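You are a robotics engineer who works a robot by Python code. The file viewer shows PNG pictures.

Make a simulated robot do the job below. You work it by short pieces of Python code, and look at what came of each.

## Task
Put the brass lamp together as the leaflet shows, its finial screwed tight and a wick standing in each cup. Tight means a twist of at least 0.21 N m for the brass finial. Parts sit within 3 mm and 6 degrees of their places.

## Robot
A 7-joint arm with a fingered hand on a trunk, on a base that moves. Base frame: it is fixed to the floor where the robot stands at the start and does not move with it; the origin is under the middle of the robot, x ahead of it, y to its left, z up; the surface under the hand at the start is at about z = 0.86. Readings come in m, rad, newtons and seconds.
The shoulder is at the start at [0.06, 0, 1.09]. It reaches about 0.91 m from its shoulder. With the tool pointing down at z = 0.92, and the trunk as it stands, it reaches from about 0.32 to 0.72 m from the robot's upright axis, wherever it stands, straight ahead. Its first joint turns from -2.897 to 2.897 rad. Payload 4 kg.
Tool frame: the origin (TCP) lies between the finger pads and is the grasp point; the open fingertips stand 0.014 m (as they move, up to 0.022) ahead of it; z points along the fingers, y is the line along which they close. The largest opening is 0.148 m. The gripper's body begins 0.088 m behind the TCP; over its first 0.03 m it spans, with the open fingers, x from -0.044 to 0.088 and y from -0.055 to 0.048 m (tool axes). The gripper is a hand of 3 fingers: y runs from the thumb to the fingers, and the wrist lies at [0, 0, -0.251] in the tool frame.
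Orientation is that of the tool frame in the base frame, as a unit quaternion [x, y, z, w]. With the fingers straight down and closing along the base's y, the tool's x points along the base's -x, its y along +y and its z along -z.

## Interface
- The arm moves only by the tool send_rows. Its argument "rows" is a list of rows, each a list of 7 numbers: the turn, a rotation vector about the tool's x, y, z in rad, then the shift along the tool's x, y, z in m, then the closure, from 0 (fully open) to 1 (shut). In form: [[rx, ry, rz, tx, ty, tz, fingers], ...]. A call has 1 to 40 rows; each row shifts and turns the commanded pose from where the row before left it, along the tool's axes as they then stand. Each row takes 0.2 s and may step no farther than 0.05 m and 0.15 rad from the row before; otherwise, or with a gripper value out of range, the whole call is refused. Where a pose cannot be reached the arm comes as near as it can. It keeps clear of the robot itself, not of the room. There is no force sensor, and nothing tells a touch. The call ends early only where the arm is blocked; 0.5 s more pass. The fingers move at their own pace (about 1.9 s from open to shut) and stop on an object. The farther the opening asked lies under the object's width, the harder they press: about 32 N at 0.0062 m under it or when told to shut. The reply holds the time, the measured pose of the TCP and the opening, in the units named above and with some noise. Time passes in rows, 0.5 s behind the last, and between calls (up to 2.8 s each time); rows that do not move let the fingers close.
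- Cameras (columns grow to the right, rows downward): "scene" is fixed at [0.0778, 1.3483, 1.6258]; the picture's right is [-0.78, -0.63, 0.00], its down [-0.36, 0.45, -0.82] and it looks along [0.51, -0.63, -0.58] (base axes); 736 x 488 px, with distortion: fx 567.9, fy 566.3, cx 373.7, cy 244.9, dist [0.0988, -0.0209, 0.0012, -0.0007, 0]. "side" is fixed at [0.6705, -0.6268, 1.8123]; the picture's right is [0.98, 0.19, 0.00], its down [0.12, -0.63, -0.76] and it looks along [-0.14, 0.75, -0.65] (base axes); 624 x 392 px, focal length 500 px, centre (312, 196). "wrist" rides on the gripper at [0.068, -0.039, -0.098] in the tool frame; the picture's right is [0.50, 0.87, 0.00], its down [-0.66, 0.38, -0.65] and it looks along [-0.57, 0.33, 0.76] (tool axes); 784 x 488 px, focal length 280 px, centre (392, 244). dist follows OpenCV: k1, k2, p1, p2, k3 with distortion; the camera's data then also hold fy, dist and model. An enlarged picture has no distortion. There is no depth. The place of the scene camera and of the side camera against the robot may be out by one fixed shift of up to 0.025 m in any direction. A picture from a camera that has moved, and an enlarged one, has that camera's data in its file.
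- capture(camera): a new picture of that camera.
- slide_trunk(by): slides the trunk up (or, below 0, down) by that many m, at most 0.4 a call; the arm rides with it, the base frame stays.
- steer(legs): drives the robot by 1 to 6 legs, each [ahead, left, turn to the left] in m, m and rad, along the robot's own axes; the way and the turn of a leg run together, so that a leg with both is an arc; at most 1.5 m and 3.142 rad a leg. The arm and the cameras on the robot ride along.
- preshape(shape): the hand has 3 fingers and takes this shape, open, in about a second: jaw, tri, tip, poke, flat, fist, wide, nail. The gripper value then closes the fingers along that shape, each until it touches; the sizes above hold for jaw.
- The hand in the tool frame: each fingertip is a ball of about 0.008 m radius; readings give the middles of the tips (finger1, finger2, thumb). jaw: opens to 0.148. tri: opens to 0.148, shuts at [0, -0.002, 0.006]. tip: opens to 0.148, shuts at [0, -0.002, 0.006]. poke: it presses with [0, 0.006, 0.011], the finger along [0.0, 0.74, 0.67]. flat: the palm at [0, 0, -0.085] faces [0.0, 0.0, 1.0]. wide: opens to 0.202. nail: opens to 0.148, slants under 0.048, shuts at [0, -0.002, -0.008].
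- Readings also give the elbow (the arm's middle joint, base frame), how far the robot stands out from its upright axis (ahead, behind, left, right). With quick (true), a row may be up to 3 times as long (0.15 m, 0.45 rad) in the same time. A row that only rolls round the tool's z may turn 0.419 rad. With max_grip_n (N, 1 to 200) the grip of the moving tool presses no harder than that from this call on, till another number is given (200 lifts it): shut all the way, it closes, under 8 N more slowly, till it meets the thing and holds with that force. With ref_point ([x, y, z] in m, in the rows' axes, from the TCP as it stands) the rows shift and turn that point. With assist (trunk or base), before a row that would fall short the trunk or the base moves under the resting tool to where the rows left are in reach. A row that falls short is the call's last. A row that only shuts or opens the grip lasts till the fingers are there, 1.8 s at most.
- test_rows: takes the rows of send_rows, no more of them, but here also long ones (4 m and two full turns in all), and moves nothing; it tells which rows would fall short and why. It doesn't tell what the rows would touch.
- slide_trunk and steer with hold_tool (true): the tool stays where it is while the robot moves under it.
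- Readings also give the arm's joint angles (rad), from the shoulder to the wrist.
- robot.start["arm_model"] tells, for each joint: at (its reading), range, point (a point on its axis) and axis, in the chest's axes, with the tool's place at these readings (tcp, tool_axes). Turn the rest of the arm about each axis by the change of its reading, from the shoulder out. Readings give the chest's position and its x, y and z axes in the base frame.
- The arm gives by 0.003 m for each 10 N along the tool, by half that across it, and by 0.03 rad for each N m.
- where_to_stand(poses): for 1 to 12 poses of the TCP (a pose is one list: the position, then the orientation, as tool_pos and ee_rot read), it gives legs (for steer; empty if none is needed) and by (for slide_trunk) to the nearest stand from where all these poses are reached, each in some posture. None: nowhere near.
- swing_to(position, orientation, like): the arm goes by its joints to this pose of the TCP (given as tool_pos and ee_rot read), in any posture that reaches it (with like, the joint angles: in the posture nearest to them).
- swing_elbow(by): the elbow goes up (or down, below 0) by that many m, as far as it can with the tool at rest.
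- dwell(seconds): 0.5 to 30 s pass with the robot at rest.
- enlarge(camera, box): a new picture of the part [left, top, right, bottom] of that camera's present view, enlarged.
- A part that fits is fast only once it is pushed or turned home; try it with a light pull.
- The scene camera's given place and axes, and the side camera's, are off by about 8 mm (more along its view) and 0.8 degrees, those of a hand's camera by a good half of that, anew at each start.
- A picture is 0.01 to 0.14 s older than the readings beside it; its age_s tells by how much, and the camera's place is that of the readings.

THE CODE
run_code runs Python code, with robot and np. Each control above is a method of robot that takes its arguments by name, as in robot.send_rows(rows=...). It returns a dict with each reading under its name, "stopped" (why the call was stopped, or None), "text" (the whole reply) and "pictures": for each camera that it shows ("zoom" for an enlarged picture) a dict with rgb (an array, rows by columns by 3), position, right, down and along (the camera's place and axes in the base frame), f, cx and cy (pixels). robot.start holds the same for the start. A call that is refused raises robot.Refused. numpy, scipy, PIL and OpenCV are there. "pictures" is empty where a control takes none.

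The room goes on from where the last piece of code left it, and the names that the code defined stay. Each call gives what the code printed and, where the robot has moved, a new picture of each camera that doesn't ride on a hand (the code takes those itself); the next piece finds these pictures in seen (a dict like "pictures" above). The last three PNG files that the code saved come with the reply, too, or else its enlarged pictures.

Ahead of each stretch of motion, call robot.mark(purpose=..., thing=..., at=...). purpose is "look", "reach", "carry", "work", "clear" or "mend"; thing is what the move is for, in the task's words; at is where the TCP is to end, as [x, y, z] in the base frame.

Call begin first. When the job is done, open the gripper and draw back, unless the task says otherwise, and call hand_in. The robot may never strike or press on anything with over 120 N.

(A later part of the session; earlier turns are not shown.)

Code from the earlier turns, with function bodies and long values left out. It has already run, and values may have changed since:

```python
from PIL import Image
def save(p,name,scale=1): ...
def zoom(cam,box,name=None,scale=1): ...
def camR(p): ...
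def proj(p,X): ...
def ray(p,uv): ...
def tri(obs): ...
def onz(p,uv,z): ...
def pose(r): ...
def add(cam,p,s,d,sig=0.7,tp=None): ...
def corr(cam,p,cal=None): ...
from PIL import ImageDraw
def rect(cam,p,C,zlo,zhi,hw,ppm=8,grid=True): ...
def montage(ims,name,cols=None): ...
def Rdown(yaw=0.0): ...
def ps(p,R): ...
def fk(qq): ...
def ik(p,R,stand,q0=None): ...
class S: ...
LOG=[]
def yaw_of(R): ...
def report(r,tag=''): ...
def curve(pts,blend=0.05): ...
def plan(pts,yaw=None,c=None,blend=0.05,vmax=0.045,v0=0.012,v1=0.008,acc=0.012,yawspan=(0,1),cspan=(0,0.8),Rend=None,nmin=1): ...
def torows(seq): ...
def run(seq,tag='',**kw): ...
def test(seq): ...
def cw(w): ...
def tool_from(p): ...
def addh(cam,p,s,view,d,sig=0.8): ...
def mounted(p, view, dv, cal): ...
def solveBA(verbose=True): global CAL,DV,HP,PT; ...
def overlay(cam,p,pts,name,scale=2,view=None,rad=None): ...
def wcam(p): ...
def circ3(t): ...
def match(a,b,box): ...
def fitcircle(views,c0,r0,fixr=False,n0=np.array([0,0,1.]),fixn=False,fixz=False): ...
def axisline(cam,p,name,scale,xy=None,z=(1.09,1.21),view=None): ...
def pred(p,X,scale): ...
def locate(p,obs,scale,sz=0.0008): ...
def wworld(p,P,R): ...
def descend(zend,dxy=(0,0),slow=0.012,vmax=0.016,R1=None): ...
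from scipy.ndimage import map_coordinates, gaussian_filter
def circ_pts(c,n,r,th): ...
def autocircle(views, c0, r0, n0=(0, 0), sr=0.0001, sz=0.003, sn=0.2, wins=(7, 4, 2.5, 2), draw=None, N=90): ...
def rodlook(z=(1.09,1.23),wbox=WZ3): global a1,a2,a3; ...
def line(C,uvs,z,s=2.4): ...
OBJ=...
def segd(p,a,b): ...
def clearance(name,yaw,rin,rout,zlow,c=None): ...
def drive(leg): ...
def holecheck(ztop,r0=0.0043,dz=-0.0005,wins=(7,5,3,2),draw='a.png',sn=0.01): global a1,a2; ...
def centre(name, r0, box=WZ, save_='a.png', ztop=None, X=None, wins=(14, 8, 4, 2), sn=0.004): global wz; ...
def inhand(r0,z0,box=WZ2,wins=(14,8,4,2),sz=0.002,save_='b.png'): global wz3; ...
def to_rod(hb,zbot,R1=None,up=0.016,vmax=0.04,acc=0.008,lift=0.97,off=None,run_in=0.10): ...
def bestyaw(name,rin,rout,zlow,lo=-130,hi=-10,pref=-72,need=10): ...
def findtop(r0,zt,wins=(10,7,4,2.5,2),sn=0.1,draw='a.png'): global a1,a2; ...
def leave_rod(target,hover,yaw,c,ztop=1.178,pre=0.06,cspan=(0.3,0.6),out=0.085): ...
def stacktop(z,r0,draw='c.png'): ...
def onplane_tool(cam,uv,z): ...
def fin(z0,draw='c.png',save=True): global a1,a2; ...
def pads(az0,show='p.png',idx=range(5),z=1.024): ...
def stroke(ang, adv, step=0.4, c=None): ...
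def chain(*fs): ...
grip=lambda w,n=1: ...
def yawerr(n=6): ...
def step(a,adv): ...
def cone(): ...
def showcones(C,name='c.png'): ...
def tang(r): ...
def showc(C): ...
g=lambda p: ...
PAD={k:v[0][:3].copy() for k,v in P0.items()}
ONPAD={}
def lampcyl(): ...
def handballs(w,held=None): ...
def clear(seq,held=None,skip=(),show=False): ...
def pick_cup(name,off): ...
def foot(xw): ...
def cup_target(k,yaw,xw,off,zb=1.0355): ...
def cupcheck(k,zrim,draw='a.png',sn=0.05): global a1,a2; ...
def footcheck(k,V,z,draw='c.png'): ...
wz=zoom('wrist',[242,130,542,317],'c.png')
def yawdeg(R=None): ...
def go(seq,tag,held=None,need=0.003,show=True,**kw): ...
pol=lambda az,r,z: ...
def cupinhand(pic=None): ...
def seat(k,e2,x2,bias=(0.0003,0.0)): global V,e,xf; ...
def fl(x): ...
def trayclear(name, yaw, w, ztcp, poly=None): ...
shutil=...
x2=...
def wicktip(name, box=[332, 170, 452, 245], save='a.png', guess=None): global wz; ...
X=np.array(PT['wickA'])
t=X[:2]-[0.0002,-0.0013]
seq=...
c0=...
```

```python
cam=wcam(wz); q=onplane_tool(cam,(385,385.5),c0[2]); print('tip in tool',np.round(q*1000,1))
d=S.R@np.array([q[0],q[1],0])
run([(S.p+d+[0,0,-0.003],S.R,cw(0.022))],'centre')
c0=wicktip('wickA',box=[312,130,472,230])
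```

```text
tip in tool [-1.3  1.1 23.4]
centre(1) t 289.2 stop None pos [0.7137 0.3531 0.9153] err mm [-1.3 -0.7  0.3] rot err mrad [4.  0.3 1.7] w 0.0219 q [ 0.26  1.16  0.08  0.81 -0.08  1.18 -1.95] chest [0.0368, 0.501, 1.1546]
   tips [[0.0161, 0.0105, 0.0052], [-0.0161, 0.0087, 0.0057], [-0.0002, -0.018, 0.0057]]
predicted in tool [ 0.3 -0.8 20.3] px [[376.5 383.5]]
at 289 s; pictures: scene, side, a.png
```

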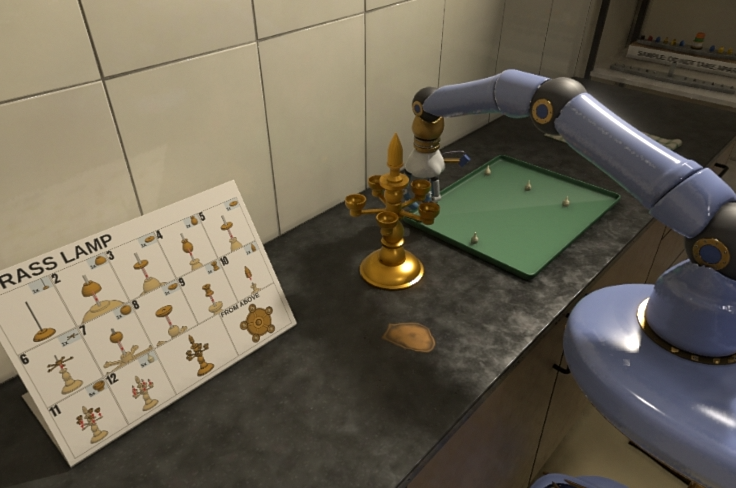

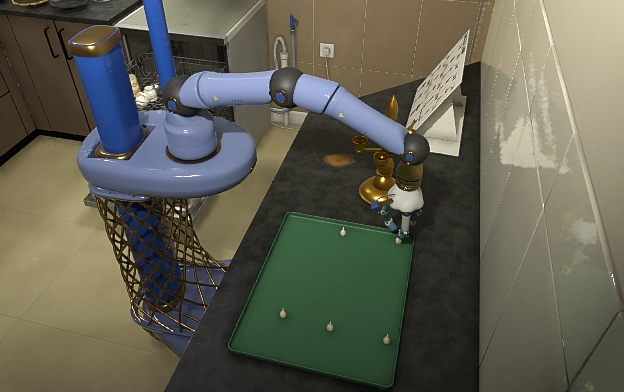

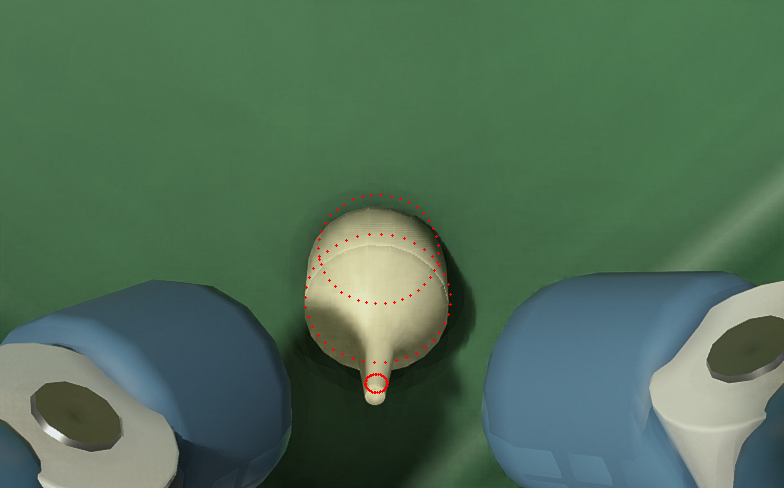

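```python
cam=wcam(wz); q=onplane_tool(cam,(375,395),0.0191); print('tip in tool',np.round(q*1000,1))
t=S.p+S.R@np.array([q[0],q[1],q[2]+0.0005])+[-0.0003,0.0002,0]
run(plan([t],vmax=0.010,v0=0.006,v1=0.003,acc=0.005),'down')
w0=zoom('wrist',[312,170,472,270],'a.png')
run([(S.p.copy(),S.R,1.0)]*2,'close',max_grip_n=5)
w1=zoom('wrist',[312,170,472,270],'b.png'); z2=zoom('side',[382,222,416,252],'c.png')
```

```text
tip in tool [-0.3 -0.6 19.1]
down(3) t 290.2 stop None pos [0.7141 0.3527 0.8943] err mm [-1.  -0.8 -1.1] rot err mrad [4.  0.3 1.7] w 0.022 q [ 0.26  1.19  0.08  0.8  -0.08  1.15 -1.95] chest [0.0367, 0.5009, 1.1546]
   tips [[0.0167, 0.0103, 0.0053], [-0.0162, 0.0104, 0.0063], [-0.0002, -0.0192, 0.0052]]
close(2) t 291.8 stop None pos [0.7142 0.3528 0.8946] err mm [-0.9 -0.7 -0.8] rot err mrad [4.  0.3 1.7] w 0.0 q [ 0.26  1.19  0.08  0.8  -0.08  1.15 -1.95] chest [0.0367, 0.5009, 1.1546]
   tips [[0.0061, 0.0031, 0.0053], [-0.0054, 0.0038, 0.0066], [0.0003, -0.0079, 0.0055]]
at 292 s; pictures: scene, side, a.png, b.png, c.png
```

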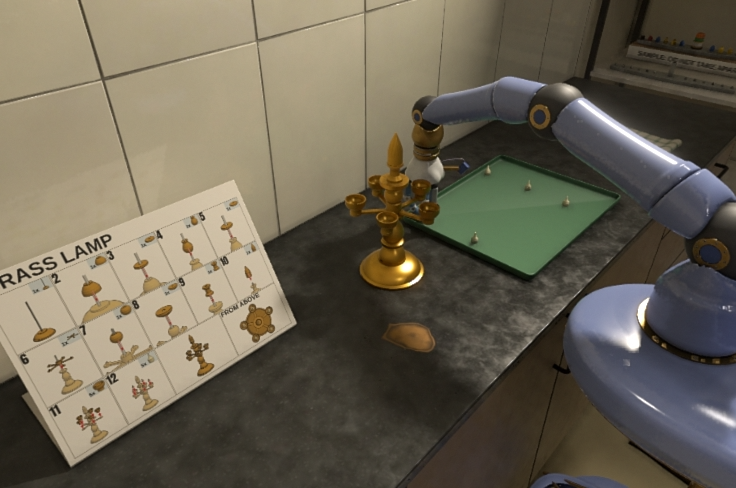

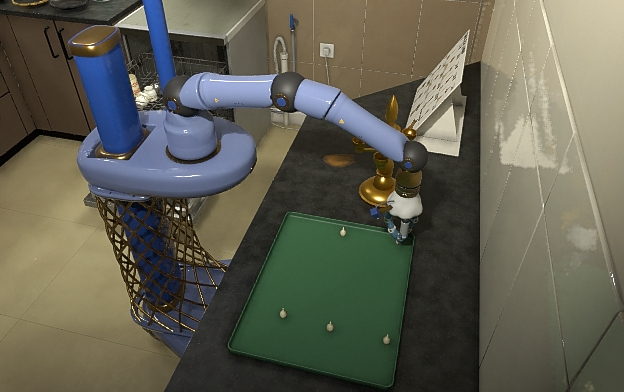

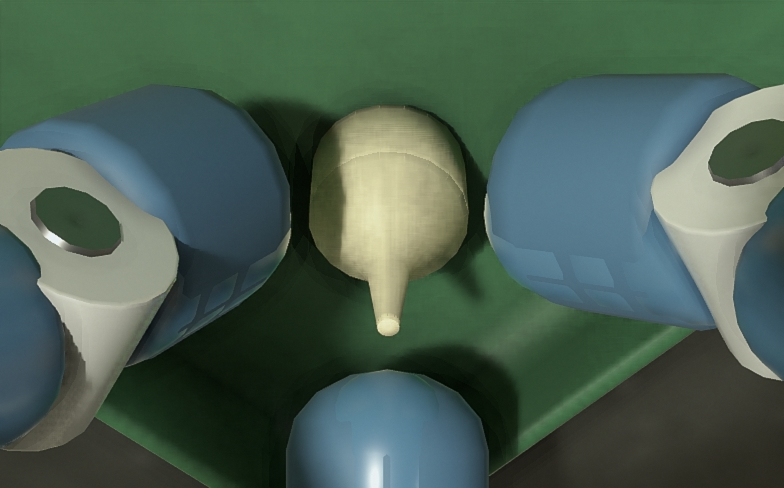

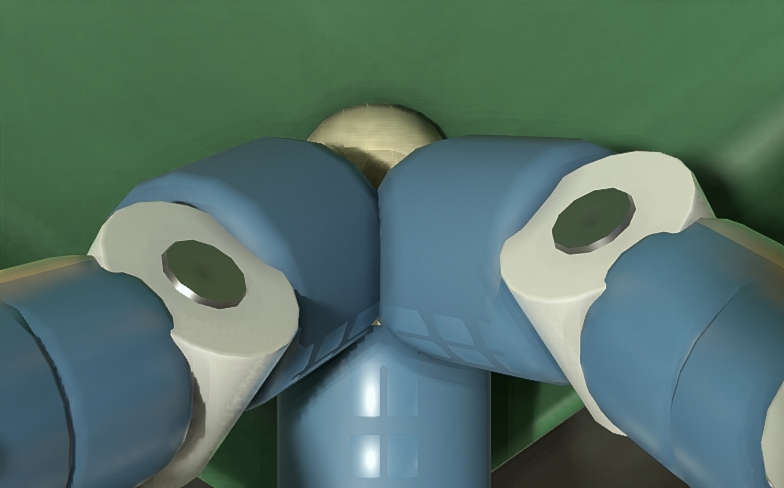

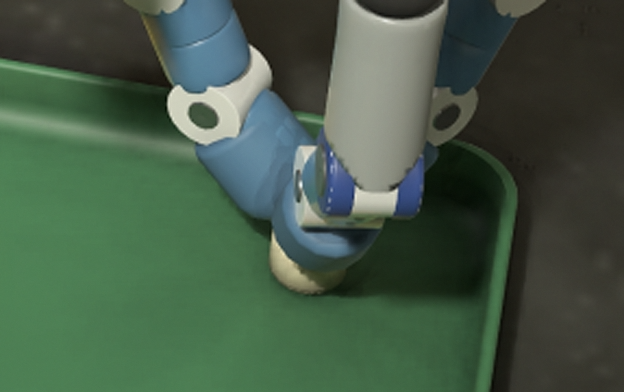

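```python
robot.mark(purpose='carry',thing='wick',at=[float(PAD[4][0]),float(PAD[4][1]),1.066])
run(plan([[S.p[0],S.p[1],S.p[2]+0.024]],vmax=0.008,v0=0.005,v1=0.008,acc=0.006),'lift')
w1=zoom('wrist',[312,170,472,270],'b.png'); z2=zoom('side',[382,215,416,245],'c.png'); z3=zoom('scene',[400,190,445,230],'a.png')
```

```text
lift(4) t 293.1 stop None pos [0.7158 0.3512 0.9186] err mm [ 0.7 -2.3 -0.8] rot err mrad [ 4.2 -1.6  1.7] w 0.0 q [ 0.26  1.16  0.08  0.79 -0.08  1.19 -1.95] chest [0.0367, 0.5009, 1.1546]
   tips [[0.0061, 0.0031, 0.0053], [-0.0069, 0.0045, 0.0048], [0.0003, -0.0079, 0.0055]]
at 293 s; pictures: scene, side, b.png, c.png, a.png
```

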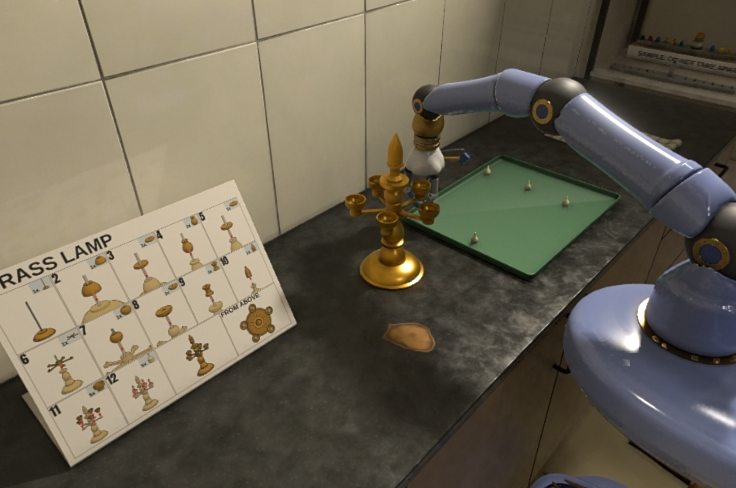

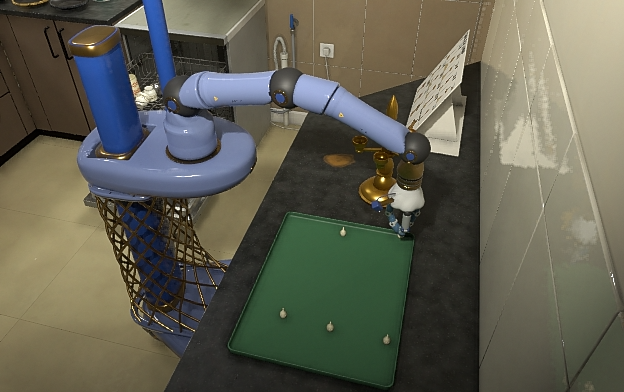

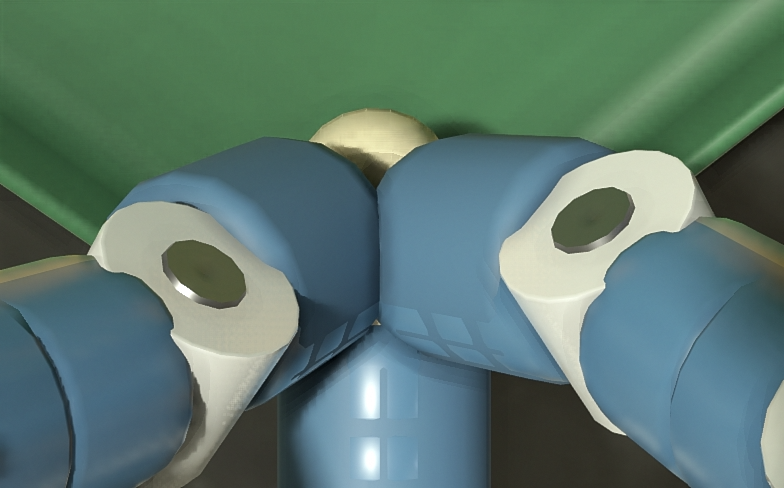

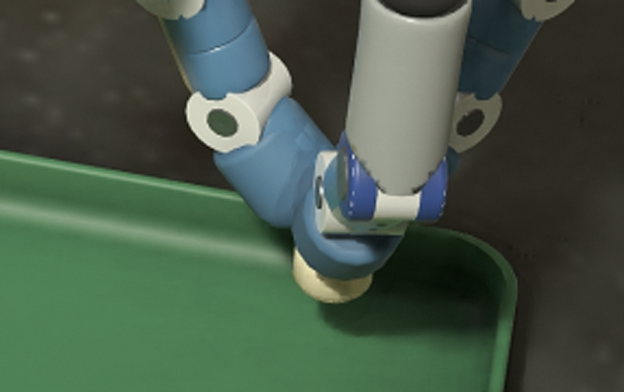

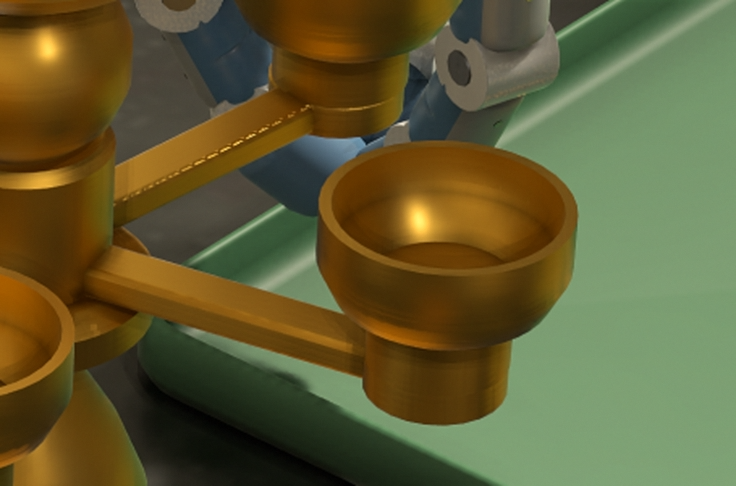

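```python
def wicktop(pic):
    # the near edge of the wick's base: apex of the bright outline above the fingers
    im=np.asarray(pic['rgb']).astype(float); sub=im[60:175,290:470]
    m=(sub[...,0]>0.88*sub[...,1])&(sub[...,0]>sub[...,2]*1.12)&(sub[...,0]>45)
    from scipy.ndimage import binary_opening,label
    m=binary_opening(m,iterations=2); L,n=label(m); m=L==(np.argmax(np.bincount(L.ravel())[1:])+1)
    cols=np.where(m.any(0))[0]; top=np.array([np.argmax(m[:,c]) for c in cols]); k=top<top.min()+22
    a=np.polyfit(cols[k],top[k],2); u=-a[1]/2/a[0]; return np.array([u+290.5,np.polyval(a,u)+60])
u0=wicktop(w0); cam=wcam(w0); ZB=0.0277
ax0=onplane_tool(cam,(388,326),ZB-0.0283); EDGE=onplane_tool(cam,u0,ZB)-[ax0[0],ax0[1],ZB]
print('edge px',u0,'axis',np.round(ax0*1000,1),'edge offset',np.round(EDGE*1000,1))
def wickbase(pic,zb=None):
    zb=ZB if zb is None else zb; u=wicktop(pic); b=onplane_tool(wcam(pic),u,zb)-EDGE; print('wick edge px',np.round(u,1),'base in tool',np.round(b*1000,1)); return b
wb_=wickbase(w1); OBJ.pop('wickA',None)
CUP={k:PAD[k][:2]+np.array(d)/1000 for k,d in {4:(0.4,-0.2),0:(0,0.3),1:(-0.4,-0.3),2:(-0.5,0.9),3:(0,-0.4)}.items()}
def wick_target(k,yaw,b,off,zb=1.050): return np.array([CUP[k][0],CUP[k][1],zb])-Rdown(yaw)@b-np.array(off)
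def cupfit(k,draw='a.png'):
    global wc
    wc=zoom('wrist',[292,130,492,255]); pr=(pose(S.last)[0]+tool_from(wc)[0])/2; c0=S.R.T@(np.r_[CUP[k],1.0517]-pr); best=None
    for dx in (-0.0015,0,0.0015):
        for dy in (-0.0015,0,0.0015):
            x,inl=autocircle([(wcam(wc),wc['rgb'])],c0+[dx,dy,-0.0005],0.0209,sr=0.00003,sz=0.0007,sn=0.004,wins=(8,4,2))
            if best is None or inl>best[1]: best=(x,inl)
    x,inl=autocircle([(wcam(wc),wc['rgb'])],best[0][:3],0.0209,sr=0.00003,sz=0.0007,sn=0.004,wins=(2,),draw=draw)
    print('cup rim in tool',np.round(x[:3]*1000,1),'readings say',np.round(c0*1000,1),'inl',inl); return x,inl
y=np.radians(40); t=wick_target(4,y,wb_,[-0.0003,-0.0010,-0.0010]); zz=t[2]+0.022
seq=plan([[S.p[0],S.p[1],0.99],[t[0],t[1]-0.085,zz],[t[0],t[1],zz],t],yaw=y,blend=[0.04,0.04,0.018],vmax=0.036,v0=0.01,v1=0.004,acc=0.007,yawspan=(0.15,0.7))
if go(seq,'to cup4',held='wick',need=0.002):
    w1=zoom('wrist',[312,170,472,270],'b.png'); x,inl=cupfit(4); e,xf,V=cupcheck(4,1.0517,draw=None); shutil.copy('b.png','c.png'); Image.fromarray(np.asarray(w1['rgb']).astype(np.uint8)).save('b.png')
```

```text
edge px [385.34154397 105.06758578] axis [ 0.1  0.7 -0.6] edge offset [ 5.2 -3.4  0. ]
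wick edge px [373.7 108.5] base in tool [-0.9 -0.1 27.7]
0 [0.7151 0.3535 0.9328] yaw 10 w 0 clear 71 body vs (0.641,0.478,1.052)
1 [0.7151 0.3535 0.953 ] yaw 11 w 0 clear 71 body vs (0.641,0.478,1.052)
2 [0.7154 0.357  0.9797] yaw 15 w 0 clear 70 body vs (0.641,0.478,1.052)
3 [0.7166 0.3696 1.0105] yaw 20 w 0 clear 72 body vs (0.641,0.478,1.052)
4 [0.7185 0.3899 1.0393] yaw 25 w 0 clear 62 f1 vs (0.641,0.478,1.052)
5 [0.7205 0.4109 1.0677] yaw 29 w 0 clear 58 f1 vs (0.641,0.478,1.052)
6 [0.7221 0.4367 1.0913] yaw 34 w 0 clear 51 f2 vs (0.723,0.520,1.052)
7 [0.7228 0.4685 1.1004] yaw 38 w 0 clear 34 wick vs (0.723,0.520,1.052)
8 [0.7228 0.4954 1.1007] yaw 40 w 0 clear 21 wick vs (0.723,0.520,1.052)
9 [0.7228 0.5147 1.0971] yaw 40 w 0 clear 17 wick vs (0.723,0.520,1.052)
10 [0.7228 0.5201 1.0853] yaw 40 w 0 clear 6 wick vs (0.723,0.520,1.052)
11 [0.7228 0.5202 1.0787] yaw 40 w 0 clear -1 wick vs (0.723,0.520,1.052)
to cup4(12) t 296.0 stop None pos [0.7217 0.5192 1.0779] err mm [-1.1 -1.  -0.8] rot err mrad [3.1 3.2 4.2] w 0.0011 q [ 0.03  1.    0.19  0.62 -0.15  1.53 -2.2 ] chest [0.0367, 0.501, 1.1546]
   tips [[0.0054, 0.0027, 0.0044], [-0.007, 0.0039, 0.0057], [0.0, -0.0088, 0.0057]]
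cup rim in tool [-1.5  0.4 25.5] readings say [-1.6 -0.3 27. ] inl 0.46
rim off [ 0.3 -0.3] foot off [ 0.3 -0.3] rim z 1.0517 tilt [0.    0.001] inl 0.56
at 296 s; pictures: scene, side, a.png, c.png, b.png
```

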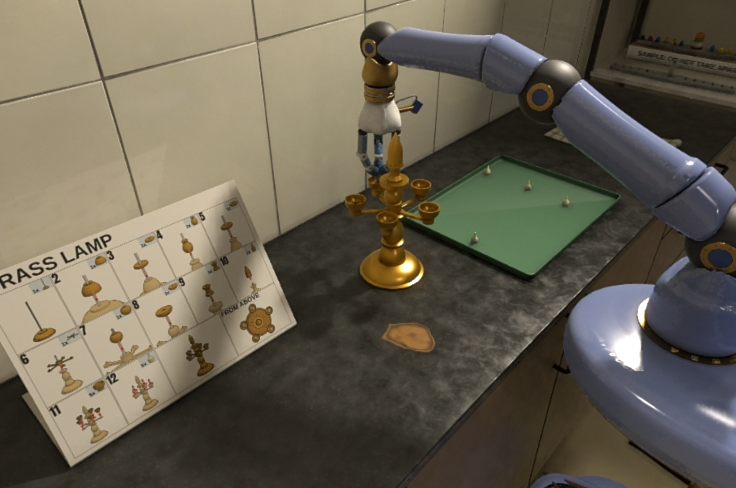

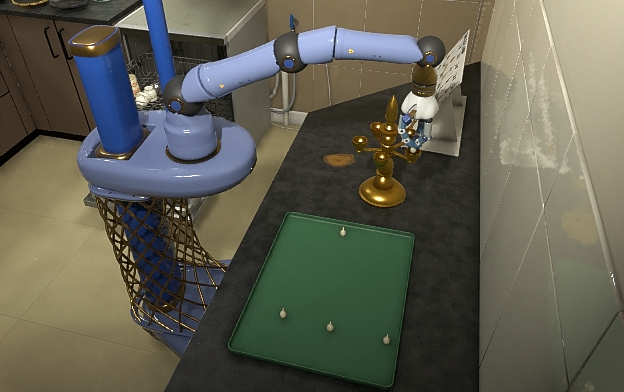

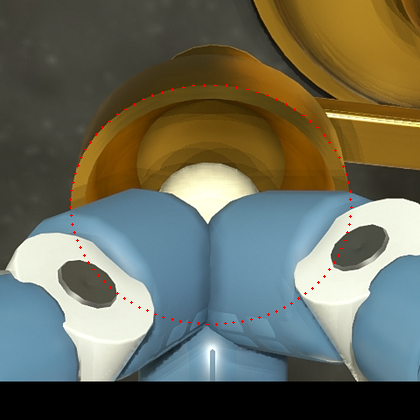

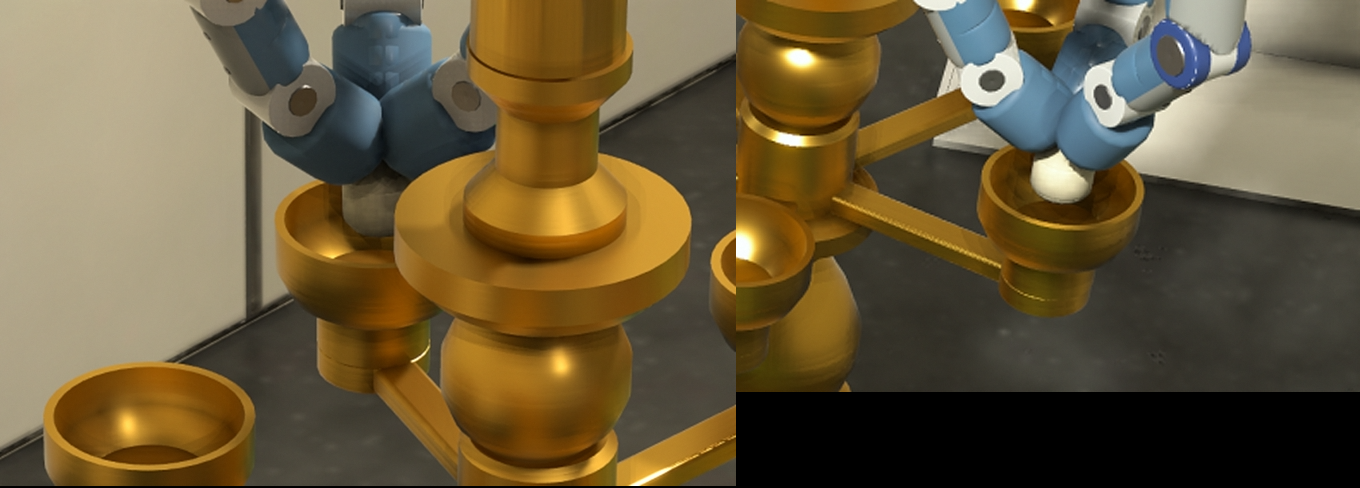

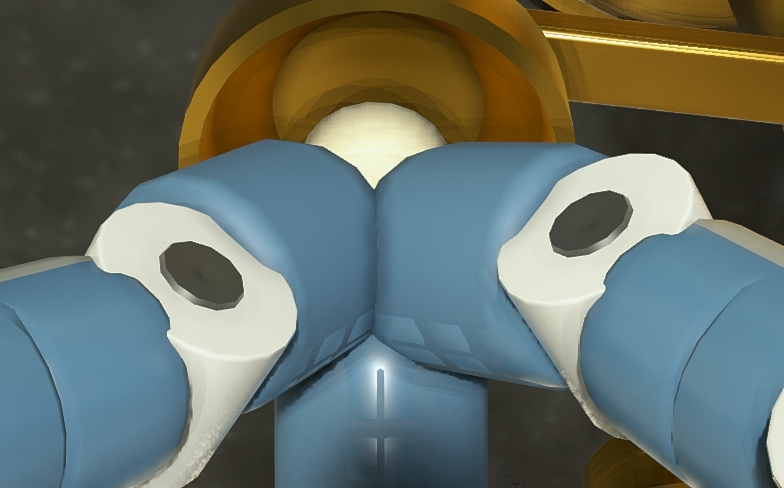

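```python
run(descend(S.p[2]-0.0113,(0.0001,0.0014),vmax=0.004),'down')
w1=zoom('wrist',[312,170,472,270],'a.png')
robot.mark(purpose='clear',thing='wick',at=[float(CUP[4][0]),float(CUP[4][1]),1.10])
run(grip(0.014),'release')
w2=zoom('wrist',[312,170,472,270]); e,xf,V=cupcheck(4,1.0517,draw=None); Image.fromarray(np.asarray(w2['rgb']).astype(np.uint8)).save('c.png')
```

```text
down(3) t 296.9 stop None pos [0.7215 0.521  1.0669] err mm [-1.4 -0.6 -0.5] rot err mrad [5.  3.9 4.2] w 0.0009 q [ 0.03  1.    0.19  0.65 -0.15  1.5  -2.19] chest [0.0369, 0.501, 1.1546]
   tips [[0.0061, 0.0032, 0.0068], [-0.007, 0.0039, 0.0057], [0.0, -0.0088, 0.0057]]
release(1) t 298.1 stop None pos [0.7213 0.5209 1.0674] err mm [-1.6 -0.7  0. ] rot err mrad [3.1 3.2 4.2] w 0.014 q [ 0.03  1.    0.19  0.65 -0.15  1.5  -2.19] chest [0.0367, 0.501, 1.1546]
   tips [[0.0126, 0.0071, 0.0057], [-0.0125, 0.007, 0.0054], [0.0, -0.0148, 0.006]]
rim off [ 0.4 -0.3] foot off [ 0.4 -0.3] rim z 1.0517 tilt [-0.002  0.002] inl 0.35
at 298 s; pictures: scene, side, a.png, b.png, c.png
```

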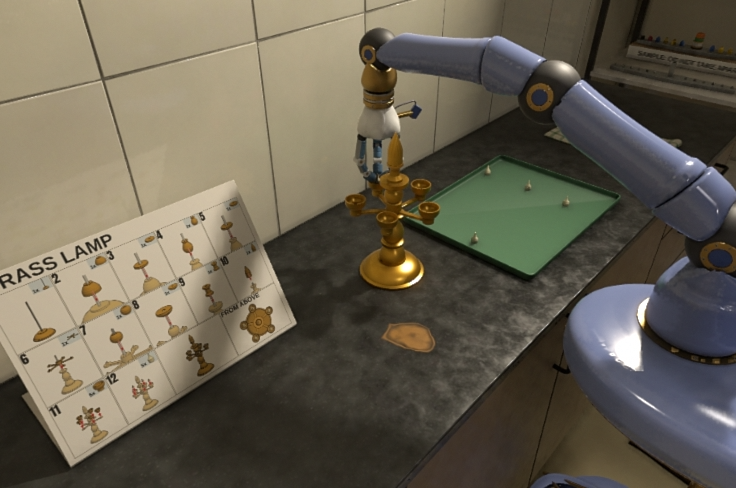

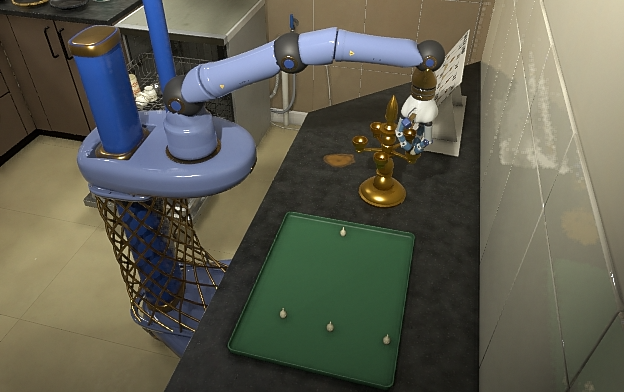

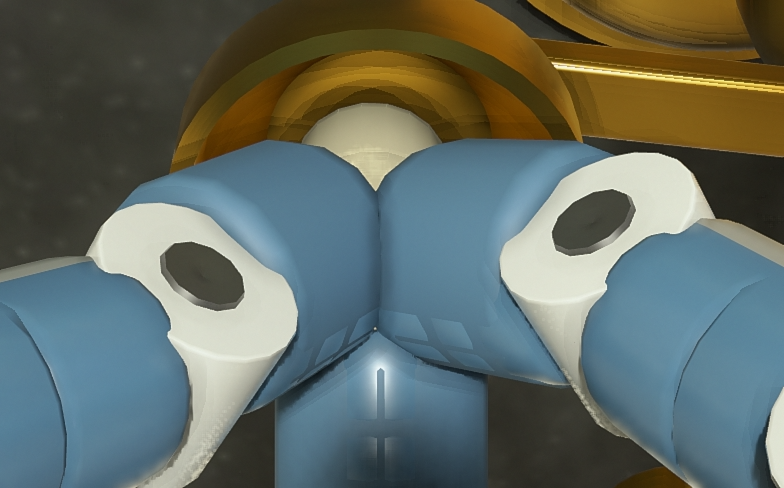

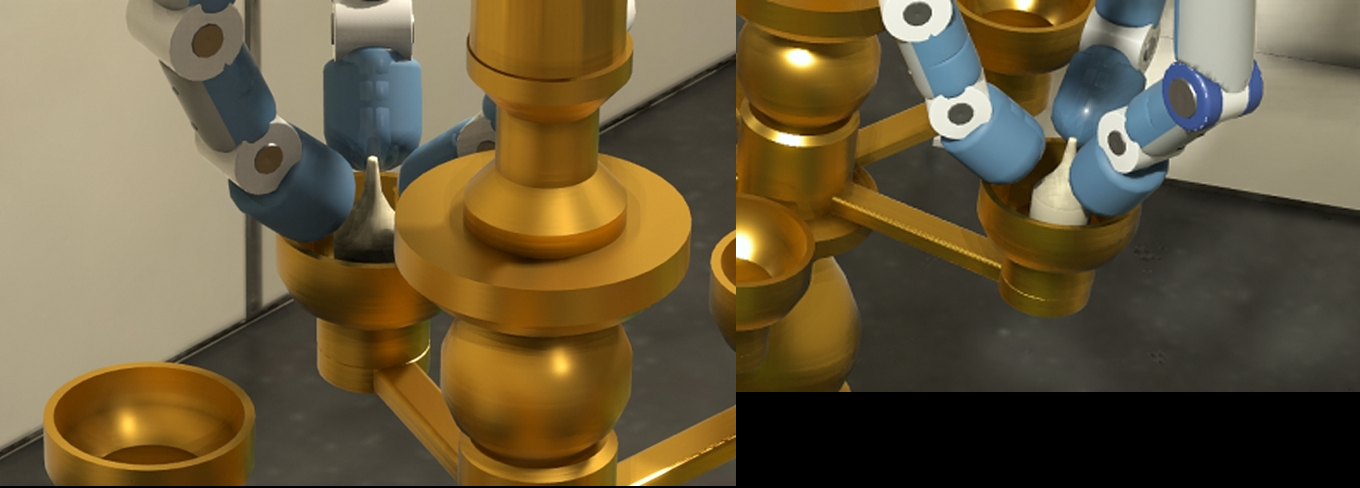

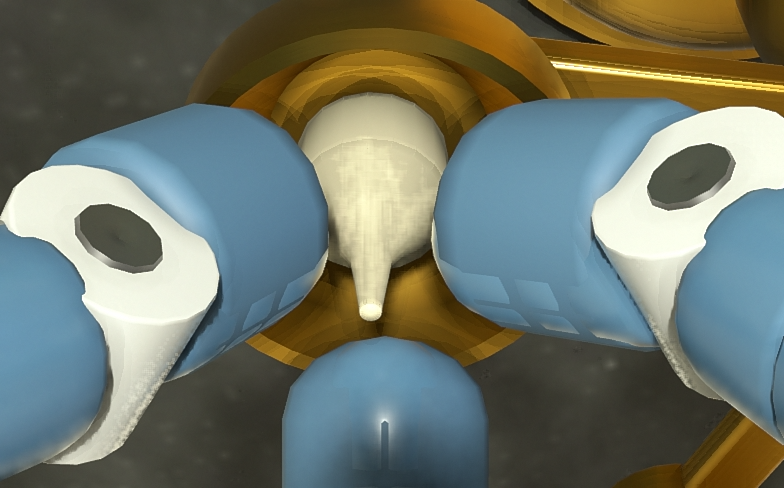

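```python
def tri2(V,uvs):
    A=np.zeros((3,3)); b=np.zeros(3)
    for (C_,_),uv in zip(V,uvs):
        d=np.array(ray(C_,uv)).ravel(); M=np.eye(3)-np.outer(d,d); A+=M; b+=M@np.array(C_['position'])
    return np.linalg.solve(A,b)
T=tri2(V,[(373,158.5),(336,139)]); print('tip',np.round(T,4),'off cup centre mm',np.round((T[:2]-CUP[4])*1000,1))
ONPAD[4]=1.067
X=np.array(PT['wickB']); t=X[:2]-[0.0,-0.0015]
seq=plan([[S.p[0],S.p[1],1.104],[S.p[0]-0.005,S.p[1]-0.10,1.10],[t[0],t[1],0.99],[t[0],t[1],0.918]],yaw=np.radians(-35),c=cw(0.022),blend=[0.014,0.045,0.04],vmax=0.042,v0=0.007,v1=0.007,acc=0.009,yawspan=(0.25,0.9),cspan=(0.2,0.5))
robot.mark(purpose='reach',thing='wick',at=[float(X[0]),float(X[1]),0.895])
if np.linalg.norm(T[:2]-CUP[4])<0.002 and go(seq,'to wickB',need=0.003): c0=wicktip('wickB',box=[312,130,472,230])
```

```text
tip [0.7237 0.5196 1.0658] off cup centre mm [ 0.5 -0.1]
0 [0.7229 0.5216 1.0769] yaw 40 w 14 clear 0 th vs (0.723,0.520,1.067)
1 [0.7229 0.5215 1.0925] yaw 40 w 14 clear 5 th vs (0.723,0.520,1.067)
2 [0.7221 0.5057 1.1034] yaw 40 w 14 clear 16 f2 vs (0.723,0.520,1.067)
3 [0.7207 0.4777 1.1022] yaw 38 w 16 clear 22 f2 vs (0.723,0.520,1.067)
4 [0.7165 0.4444 1.0991] yaw 30 w 18 clear 36 f2 vs (0.723,0.520,1.067)
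5 [0.6998 0.4168 1.087 ] yaw 23 w 19 clear 49 f1 vs (0.641,0.478,1.052)
6 [0.6742 0.4022 1.0686] yaw 15 w 21 clear 41 f1 vs (0.641,0.478,1.052)
7 [0.6475 0.3903 1.0494] yaw 7 w 22 clear 40 f1 vs (0.641,0.478,1.052)
8 [0.6208 0.3784 1.0303] yaw -0 w 22 clear 43 f2 vs (0.641,0.478,1.052)
9 [0.5942 0.3665 1.0111] yaw -8 w 22 clear 50 f2 vs (0.641,0.478,1.052)
10 [0.5734 0.3572 0.9874] yaw -16 w 22 clear 66 f2 vs (0.641,0.478,1.052)
11 [0.5655 0.3537 0.9619] yaw -23 w 22 clear 53 th vs (0.565,0.352,0.895)
12 [0.5648 0.3534 0.941 ] yaw -31 w 22 clear 33 th vs (0.565,0.352,0.895)
13 [0.5648 0.3534 0.9264] yaw -35 w 22 clear 19 th vs (0.565,0.352,0.895)
14 [0.5648 0.3534 0.918 ] yaw -35 w 22 clear 11 th vs (0.565,0.352,0.895)
to wickB(15) t 301.6 stop None pos [0.5651 0.3503 0.9175] err mm [ 0.3 -3.1 -0.5] rot err mrad [ 1.9 -0.6  3.4] w 0.0227 q [ 0.24  0.72 -0.09  1.69  0.09  0.74 -1.35] chest [0.0373, 0.5016, 1.1529]
   tips [[0.0164, 0.0098, 0.0065], [-0.0159, 0.0097, 0.0056], [0.0, -0.0186, 0.0061]]
predicted in tool [ 1.5  2.1 23.5] px [[407.3 369.2]]
at 302 s; pictures: scene, side, a.png
```

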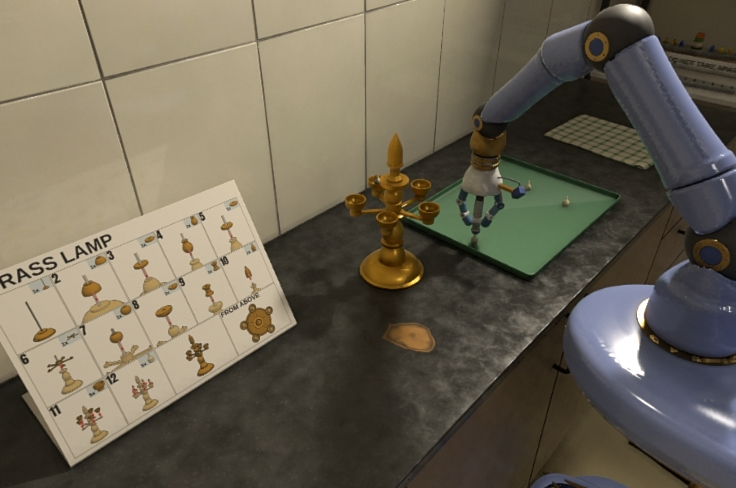

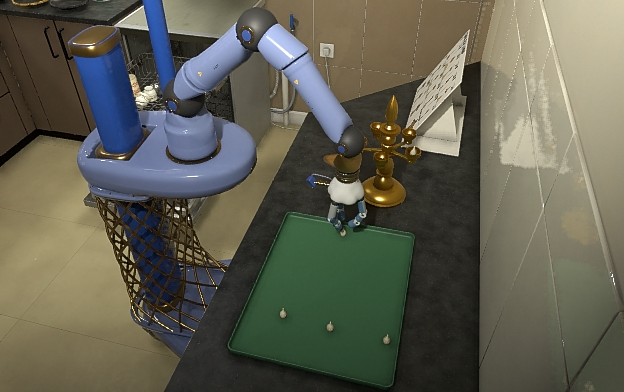

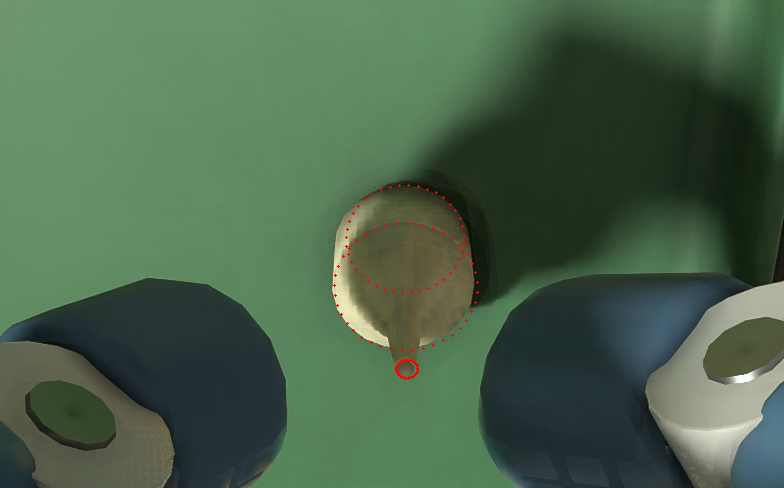

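```python
def pick_wick(name,uv,k,ztip,bias=(-0.0003,0.0002)):
    global w0,w1
    q=onplane_tool(wcam(wz),uv,ztip); print('tip in tool',np.round(q*1000,1))
    t=S.p+S.R@np.array([q[0],q[1],q[2]+0.0005])+[bias[0],bias[1],0]
    run(plan([t],vmax=0.011,v0=0.006,v1=0.003,acc=0.005),'down')
    w0=zoom('wrist',[312,170,472,270],'a.png')
    run([(S.p.copy(),S.R,1.0)]*2,'close',max_grip_n=5)
    robot.mark(purpose='carry',thing='wick',at=[float(CUP[k][0]),float(CUP[k][1]),1.066])
    run(plan([[S.p[0],S.p[1],S.p[2]+0.024]],vmax=0.008,v0=0.005,v1=0.008,acc=0.006),'lift')
    w1=zoom('wrist',[312,170,472,270],'b.png'); OBJ.pop(name,None)
    return wickbase(w1)
wb_=pick_wick('wickB',(405.5,369),0,c0[2]-0.0009)
y=np.radians(-88); t=wick_target(0,y,wb_,[-0.0008,-0.0020,-0.0012]); zz=t[2]+0.024
seq=plan([[S.p[0],S.p[1],0.97],pol(205,0.15,1.08),pol(145,0.12,zz),pol(92,0.115,zz),[t[0],t[1],zz],t],yaw=y,blend=[0.035,0.05,0.04,0.035,0.018],vmax=0.038,v0=0.01,v1=0.004,acc=0.007,yawspan=(0.1,0.6))
clear(seq,held='wick',show=True); test(seq)
```

```text
tip in tool [ 2.   1.6 22.6]
down(3) t 302.6 stop None pos [0.5652 0.3542 0.8946] err mm [ 1.4 -1.8 -0.3] rot err mrad [ 1.9 -0.6  5.9] w 0.0227 q [ 0.24  0.76 -0.08  1.69  0.09  0.7  -1.34] chest [0.0374, 0.5015, 1.1529]
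   tips [[0.0164, 0.0098, 0.0065], [-0.0159, 0.0097, 0.0056], [0.0, -0.0186, 0.0061]]
close(2) t 304.2 stop None pos [0.5651 0.3542 0.8948] err mm [ 1.3 -1.8 -0.1] rot err mrad [ 1.3 -2.5  5.9] w 0.0005 q [ 0.24  0.76 -0.08  1.69  0.09  0.7  -1.34] chest [0.0373, 0.5015, 1.1529]
   tips [[0.0047, 0.0042, 0.0058], [-0.0049, 0.0034, 0.0058], [-0.0002, -0.0089, 0.0067]]
lift(4) t 305.5 stop None pos [0.5643 0.3544 0.9189] err mm [ 0.5 -1.6  0. ] rot err mrad [ 1.3 -2.5  5.9] w 0.0005 q [ 0.24  0.71 -0.09  1.7   0.09  0.74 -1.34] chest [0.0374, 0.5015, 1.1529]
   tips [[0.0047, 0.0042, 0.0058], [-0.0063, 0.0027, 0.0052], [-0.0002, -0.0089, 0.0067]]
wick edge px [372.6  97.6] base in tool [ 0.2 -0.8 27.7]
0 [0.5638 0.356  0.9323] yaw -35 w 0 clear 71 body vs (0.641,0.478,1.052)
1 [0.5632 0.3578 0.9521] yaw -36 w 0 clear 70 body vs (0.641,0.478,1.052)
2 [0.5597 0.3681 0.9761] yaw -41 w 0 clear 66 body vs (0.641,0.478,1.052)
3 [0.5518 0.391  0.9983] yaw -47 w 0 clear 63 body vs (0.641,0.478,1.052)
4 [0.5424 0.4186 1.0207] yaw -52 w 0 clear 59 f1 vs (0.576,0.543,1.052)
5 [0.533  0.4462 1.043 ] yaw -58 w 0 clear 45 f1 vs (0.576,0.543,1.052)
6 [0.5252 0.4751 1.0643] yaw -63 w 0 clear 37 f1 vs (0.576,0.543,1.052)
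7 [0.5247 0.5082 1.08  ] yaw -69 w 0 clear 31 f1 vs (0.576,0.543,1.052)
8 [0.5319 0.543  1.0889] yaw -75 w 0 clear 21 wick vs (0.576,0.543,1.052)
9 [0.5418 0.5779 1.0949] yaw -80 w 0 clear 21 wick vs (0.576,0.543,1.052)
10 [0.5556 0.6114 1.1003] yaw -86 w 0 clear 35 wick vs (0.576,0.543,1.052)
11 [0.5818 0.6366 1.1028] yaw -88 w 0 clear 27 wick vs (0.618,0.624,1.052)
12 [0.6145 0.6532 1.1029] yaw -88 w 0 clear 24 wick vs (0.618,0.624,1.052)
13 [0.6497 0.66   1.1029] yaw -88 w 0 clear 25 wick vs (0.618,0.624,1.052)
14 [0.6769 0.6439 1.1029] yaw -88 w 0 clear 32 wick vs (0.708,0.610,1.052)
15 [0.6954 0.6263 1.1029] yaw -88 w 0 clear 23 wick vs (0.708,0.610,1.052)
16 [0.7077 0.6146 1.0966] yaw -88 w 0 clear 17 wick vs (0.708,0.610,1.052)
17 [0.7099 0.6125 1.0848] yaw -88 w 0 clear 5 wick vs (0.708,0.610,1.052)
18 [0.7099 0.6125 1.0789] yaw -88 w 0 clear -1 wick vs (0.708,0.610,1.052)
every row is in reach
fingertips at the last pose, as now bent (base frame): [[0.713, 0.616, 1.073], [0.712, 0.605, 1.073], [0.7, 0.611, 1.073]]
at 305 s; pictures: scene, side, a.png, b.png
```

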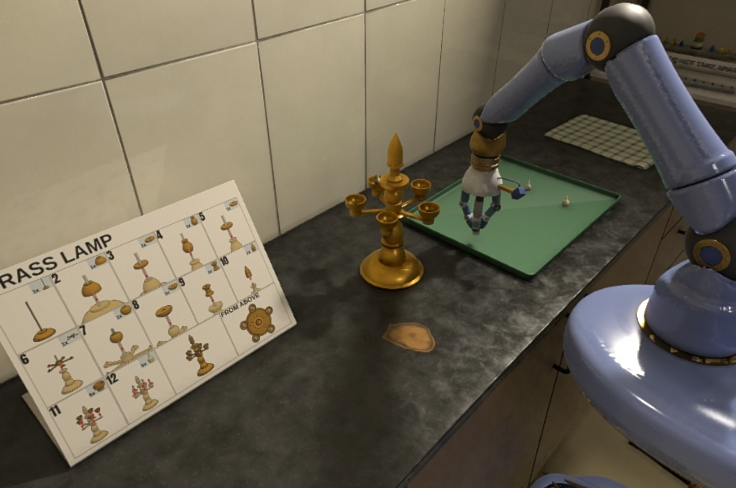

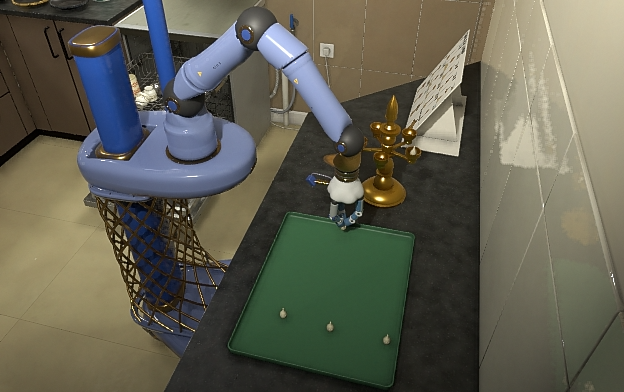

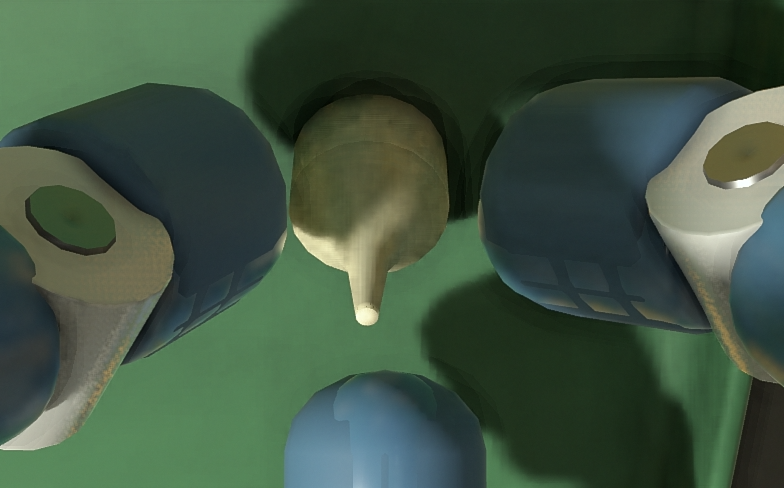

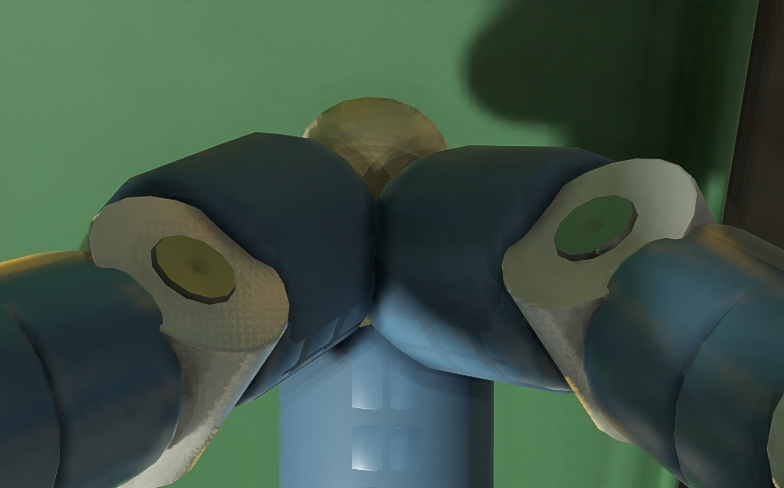

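```python
def wickbase2(pic):
    # over brass: the wick is the pale thing, found by the blue channel's rising edge
    im=gaussian_filter(np.asarray(pic['rgb']).astype(float),(1,1.5,0)); f=im[...,2]/(im[...,0]+12)
    us=np.arange(345,410,2); vs=[]
    for u in us:
        g_=np.gradient(f[80:135,u]); vs.append(80+np.argmax(g_)+0.5)
    vs=np.array(vs); a=np.polyfit(us+0.5,vs,2); k=np.abs(np.polyval(a,us+0.5)-vs)<2.5; a=np.polyfit(us[k]+0.5,vs[k],2); u=-a[1]/2/a[0]; uv=np.array([u,np.polyval(a,u)])
    b=onplane_tool(wcam(pic),uv,ZB)-EDGE; print('wick edge px',np.round(uv,1),'base in tool',np.round(b*1000,1),'kept',k.mean().round(2)); return b
def over_cup(k):
    global w1,V,x,bb
    w1=zoom('wrist',[312,170,472,270]); x,inl=cupfit(k); bb=wickbase2(w1); e,xf,V=cupcheck(k,1.0517,draw=None)
    Image.fromarray(np.asarray(w1['rgb']).astype(np.uint8)).save('c.png')
    d=S.R@(x[:3]-bb); print('cup rim - wick base, world mm',np.round(d*1000,1)); return d
run(seq,'to cup0'); d=over_cup(0)
```

```text
to cup0(19) t 309.8 stop None pos [0.7094 0.6122 1.079 ] err mm [-0.5 -0.3  0.1] rot err mrad [1.3 4.3 4.7] w 0.0002 q [-0.23  0.98 -0.16  0.66  0.14  1.52  0.09] chest [0.036, 0.5014, 1.1541]
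   tips [[0.0058, 0.004, 0.006], [-0.0063, 0.0027, 0.0052], [0.0005, -0.0082, 0.0055]]
cup rim in tool [-0.5 -1.1 27.1] readings say [-1.4 -0.8 27.8] inl 0.5
wick edge px [367.4 102.4] base in tool [-0.6 -1.  27.7] kept 1.0
rim off [-0.5  0.1] foot off [-1.2 -0.2] rim z 1.0512 tilt [0.027 0.009] inl 0.56
cup rim - wick base, world mm [-0.   0.1  0.6]
at 310 s; pictures: scene, side, a.png, b.png, c.png
```

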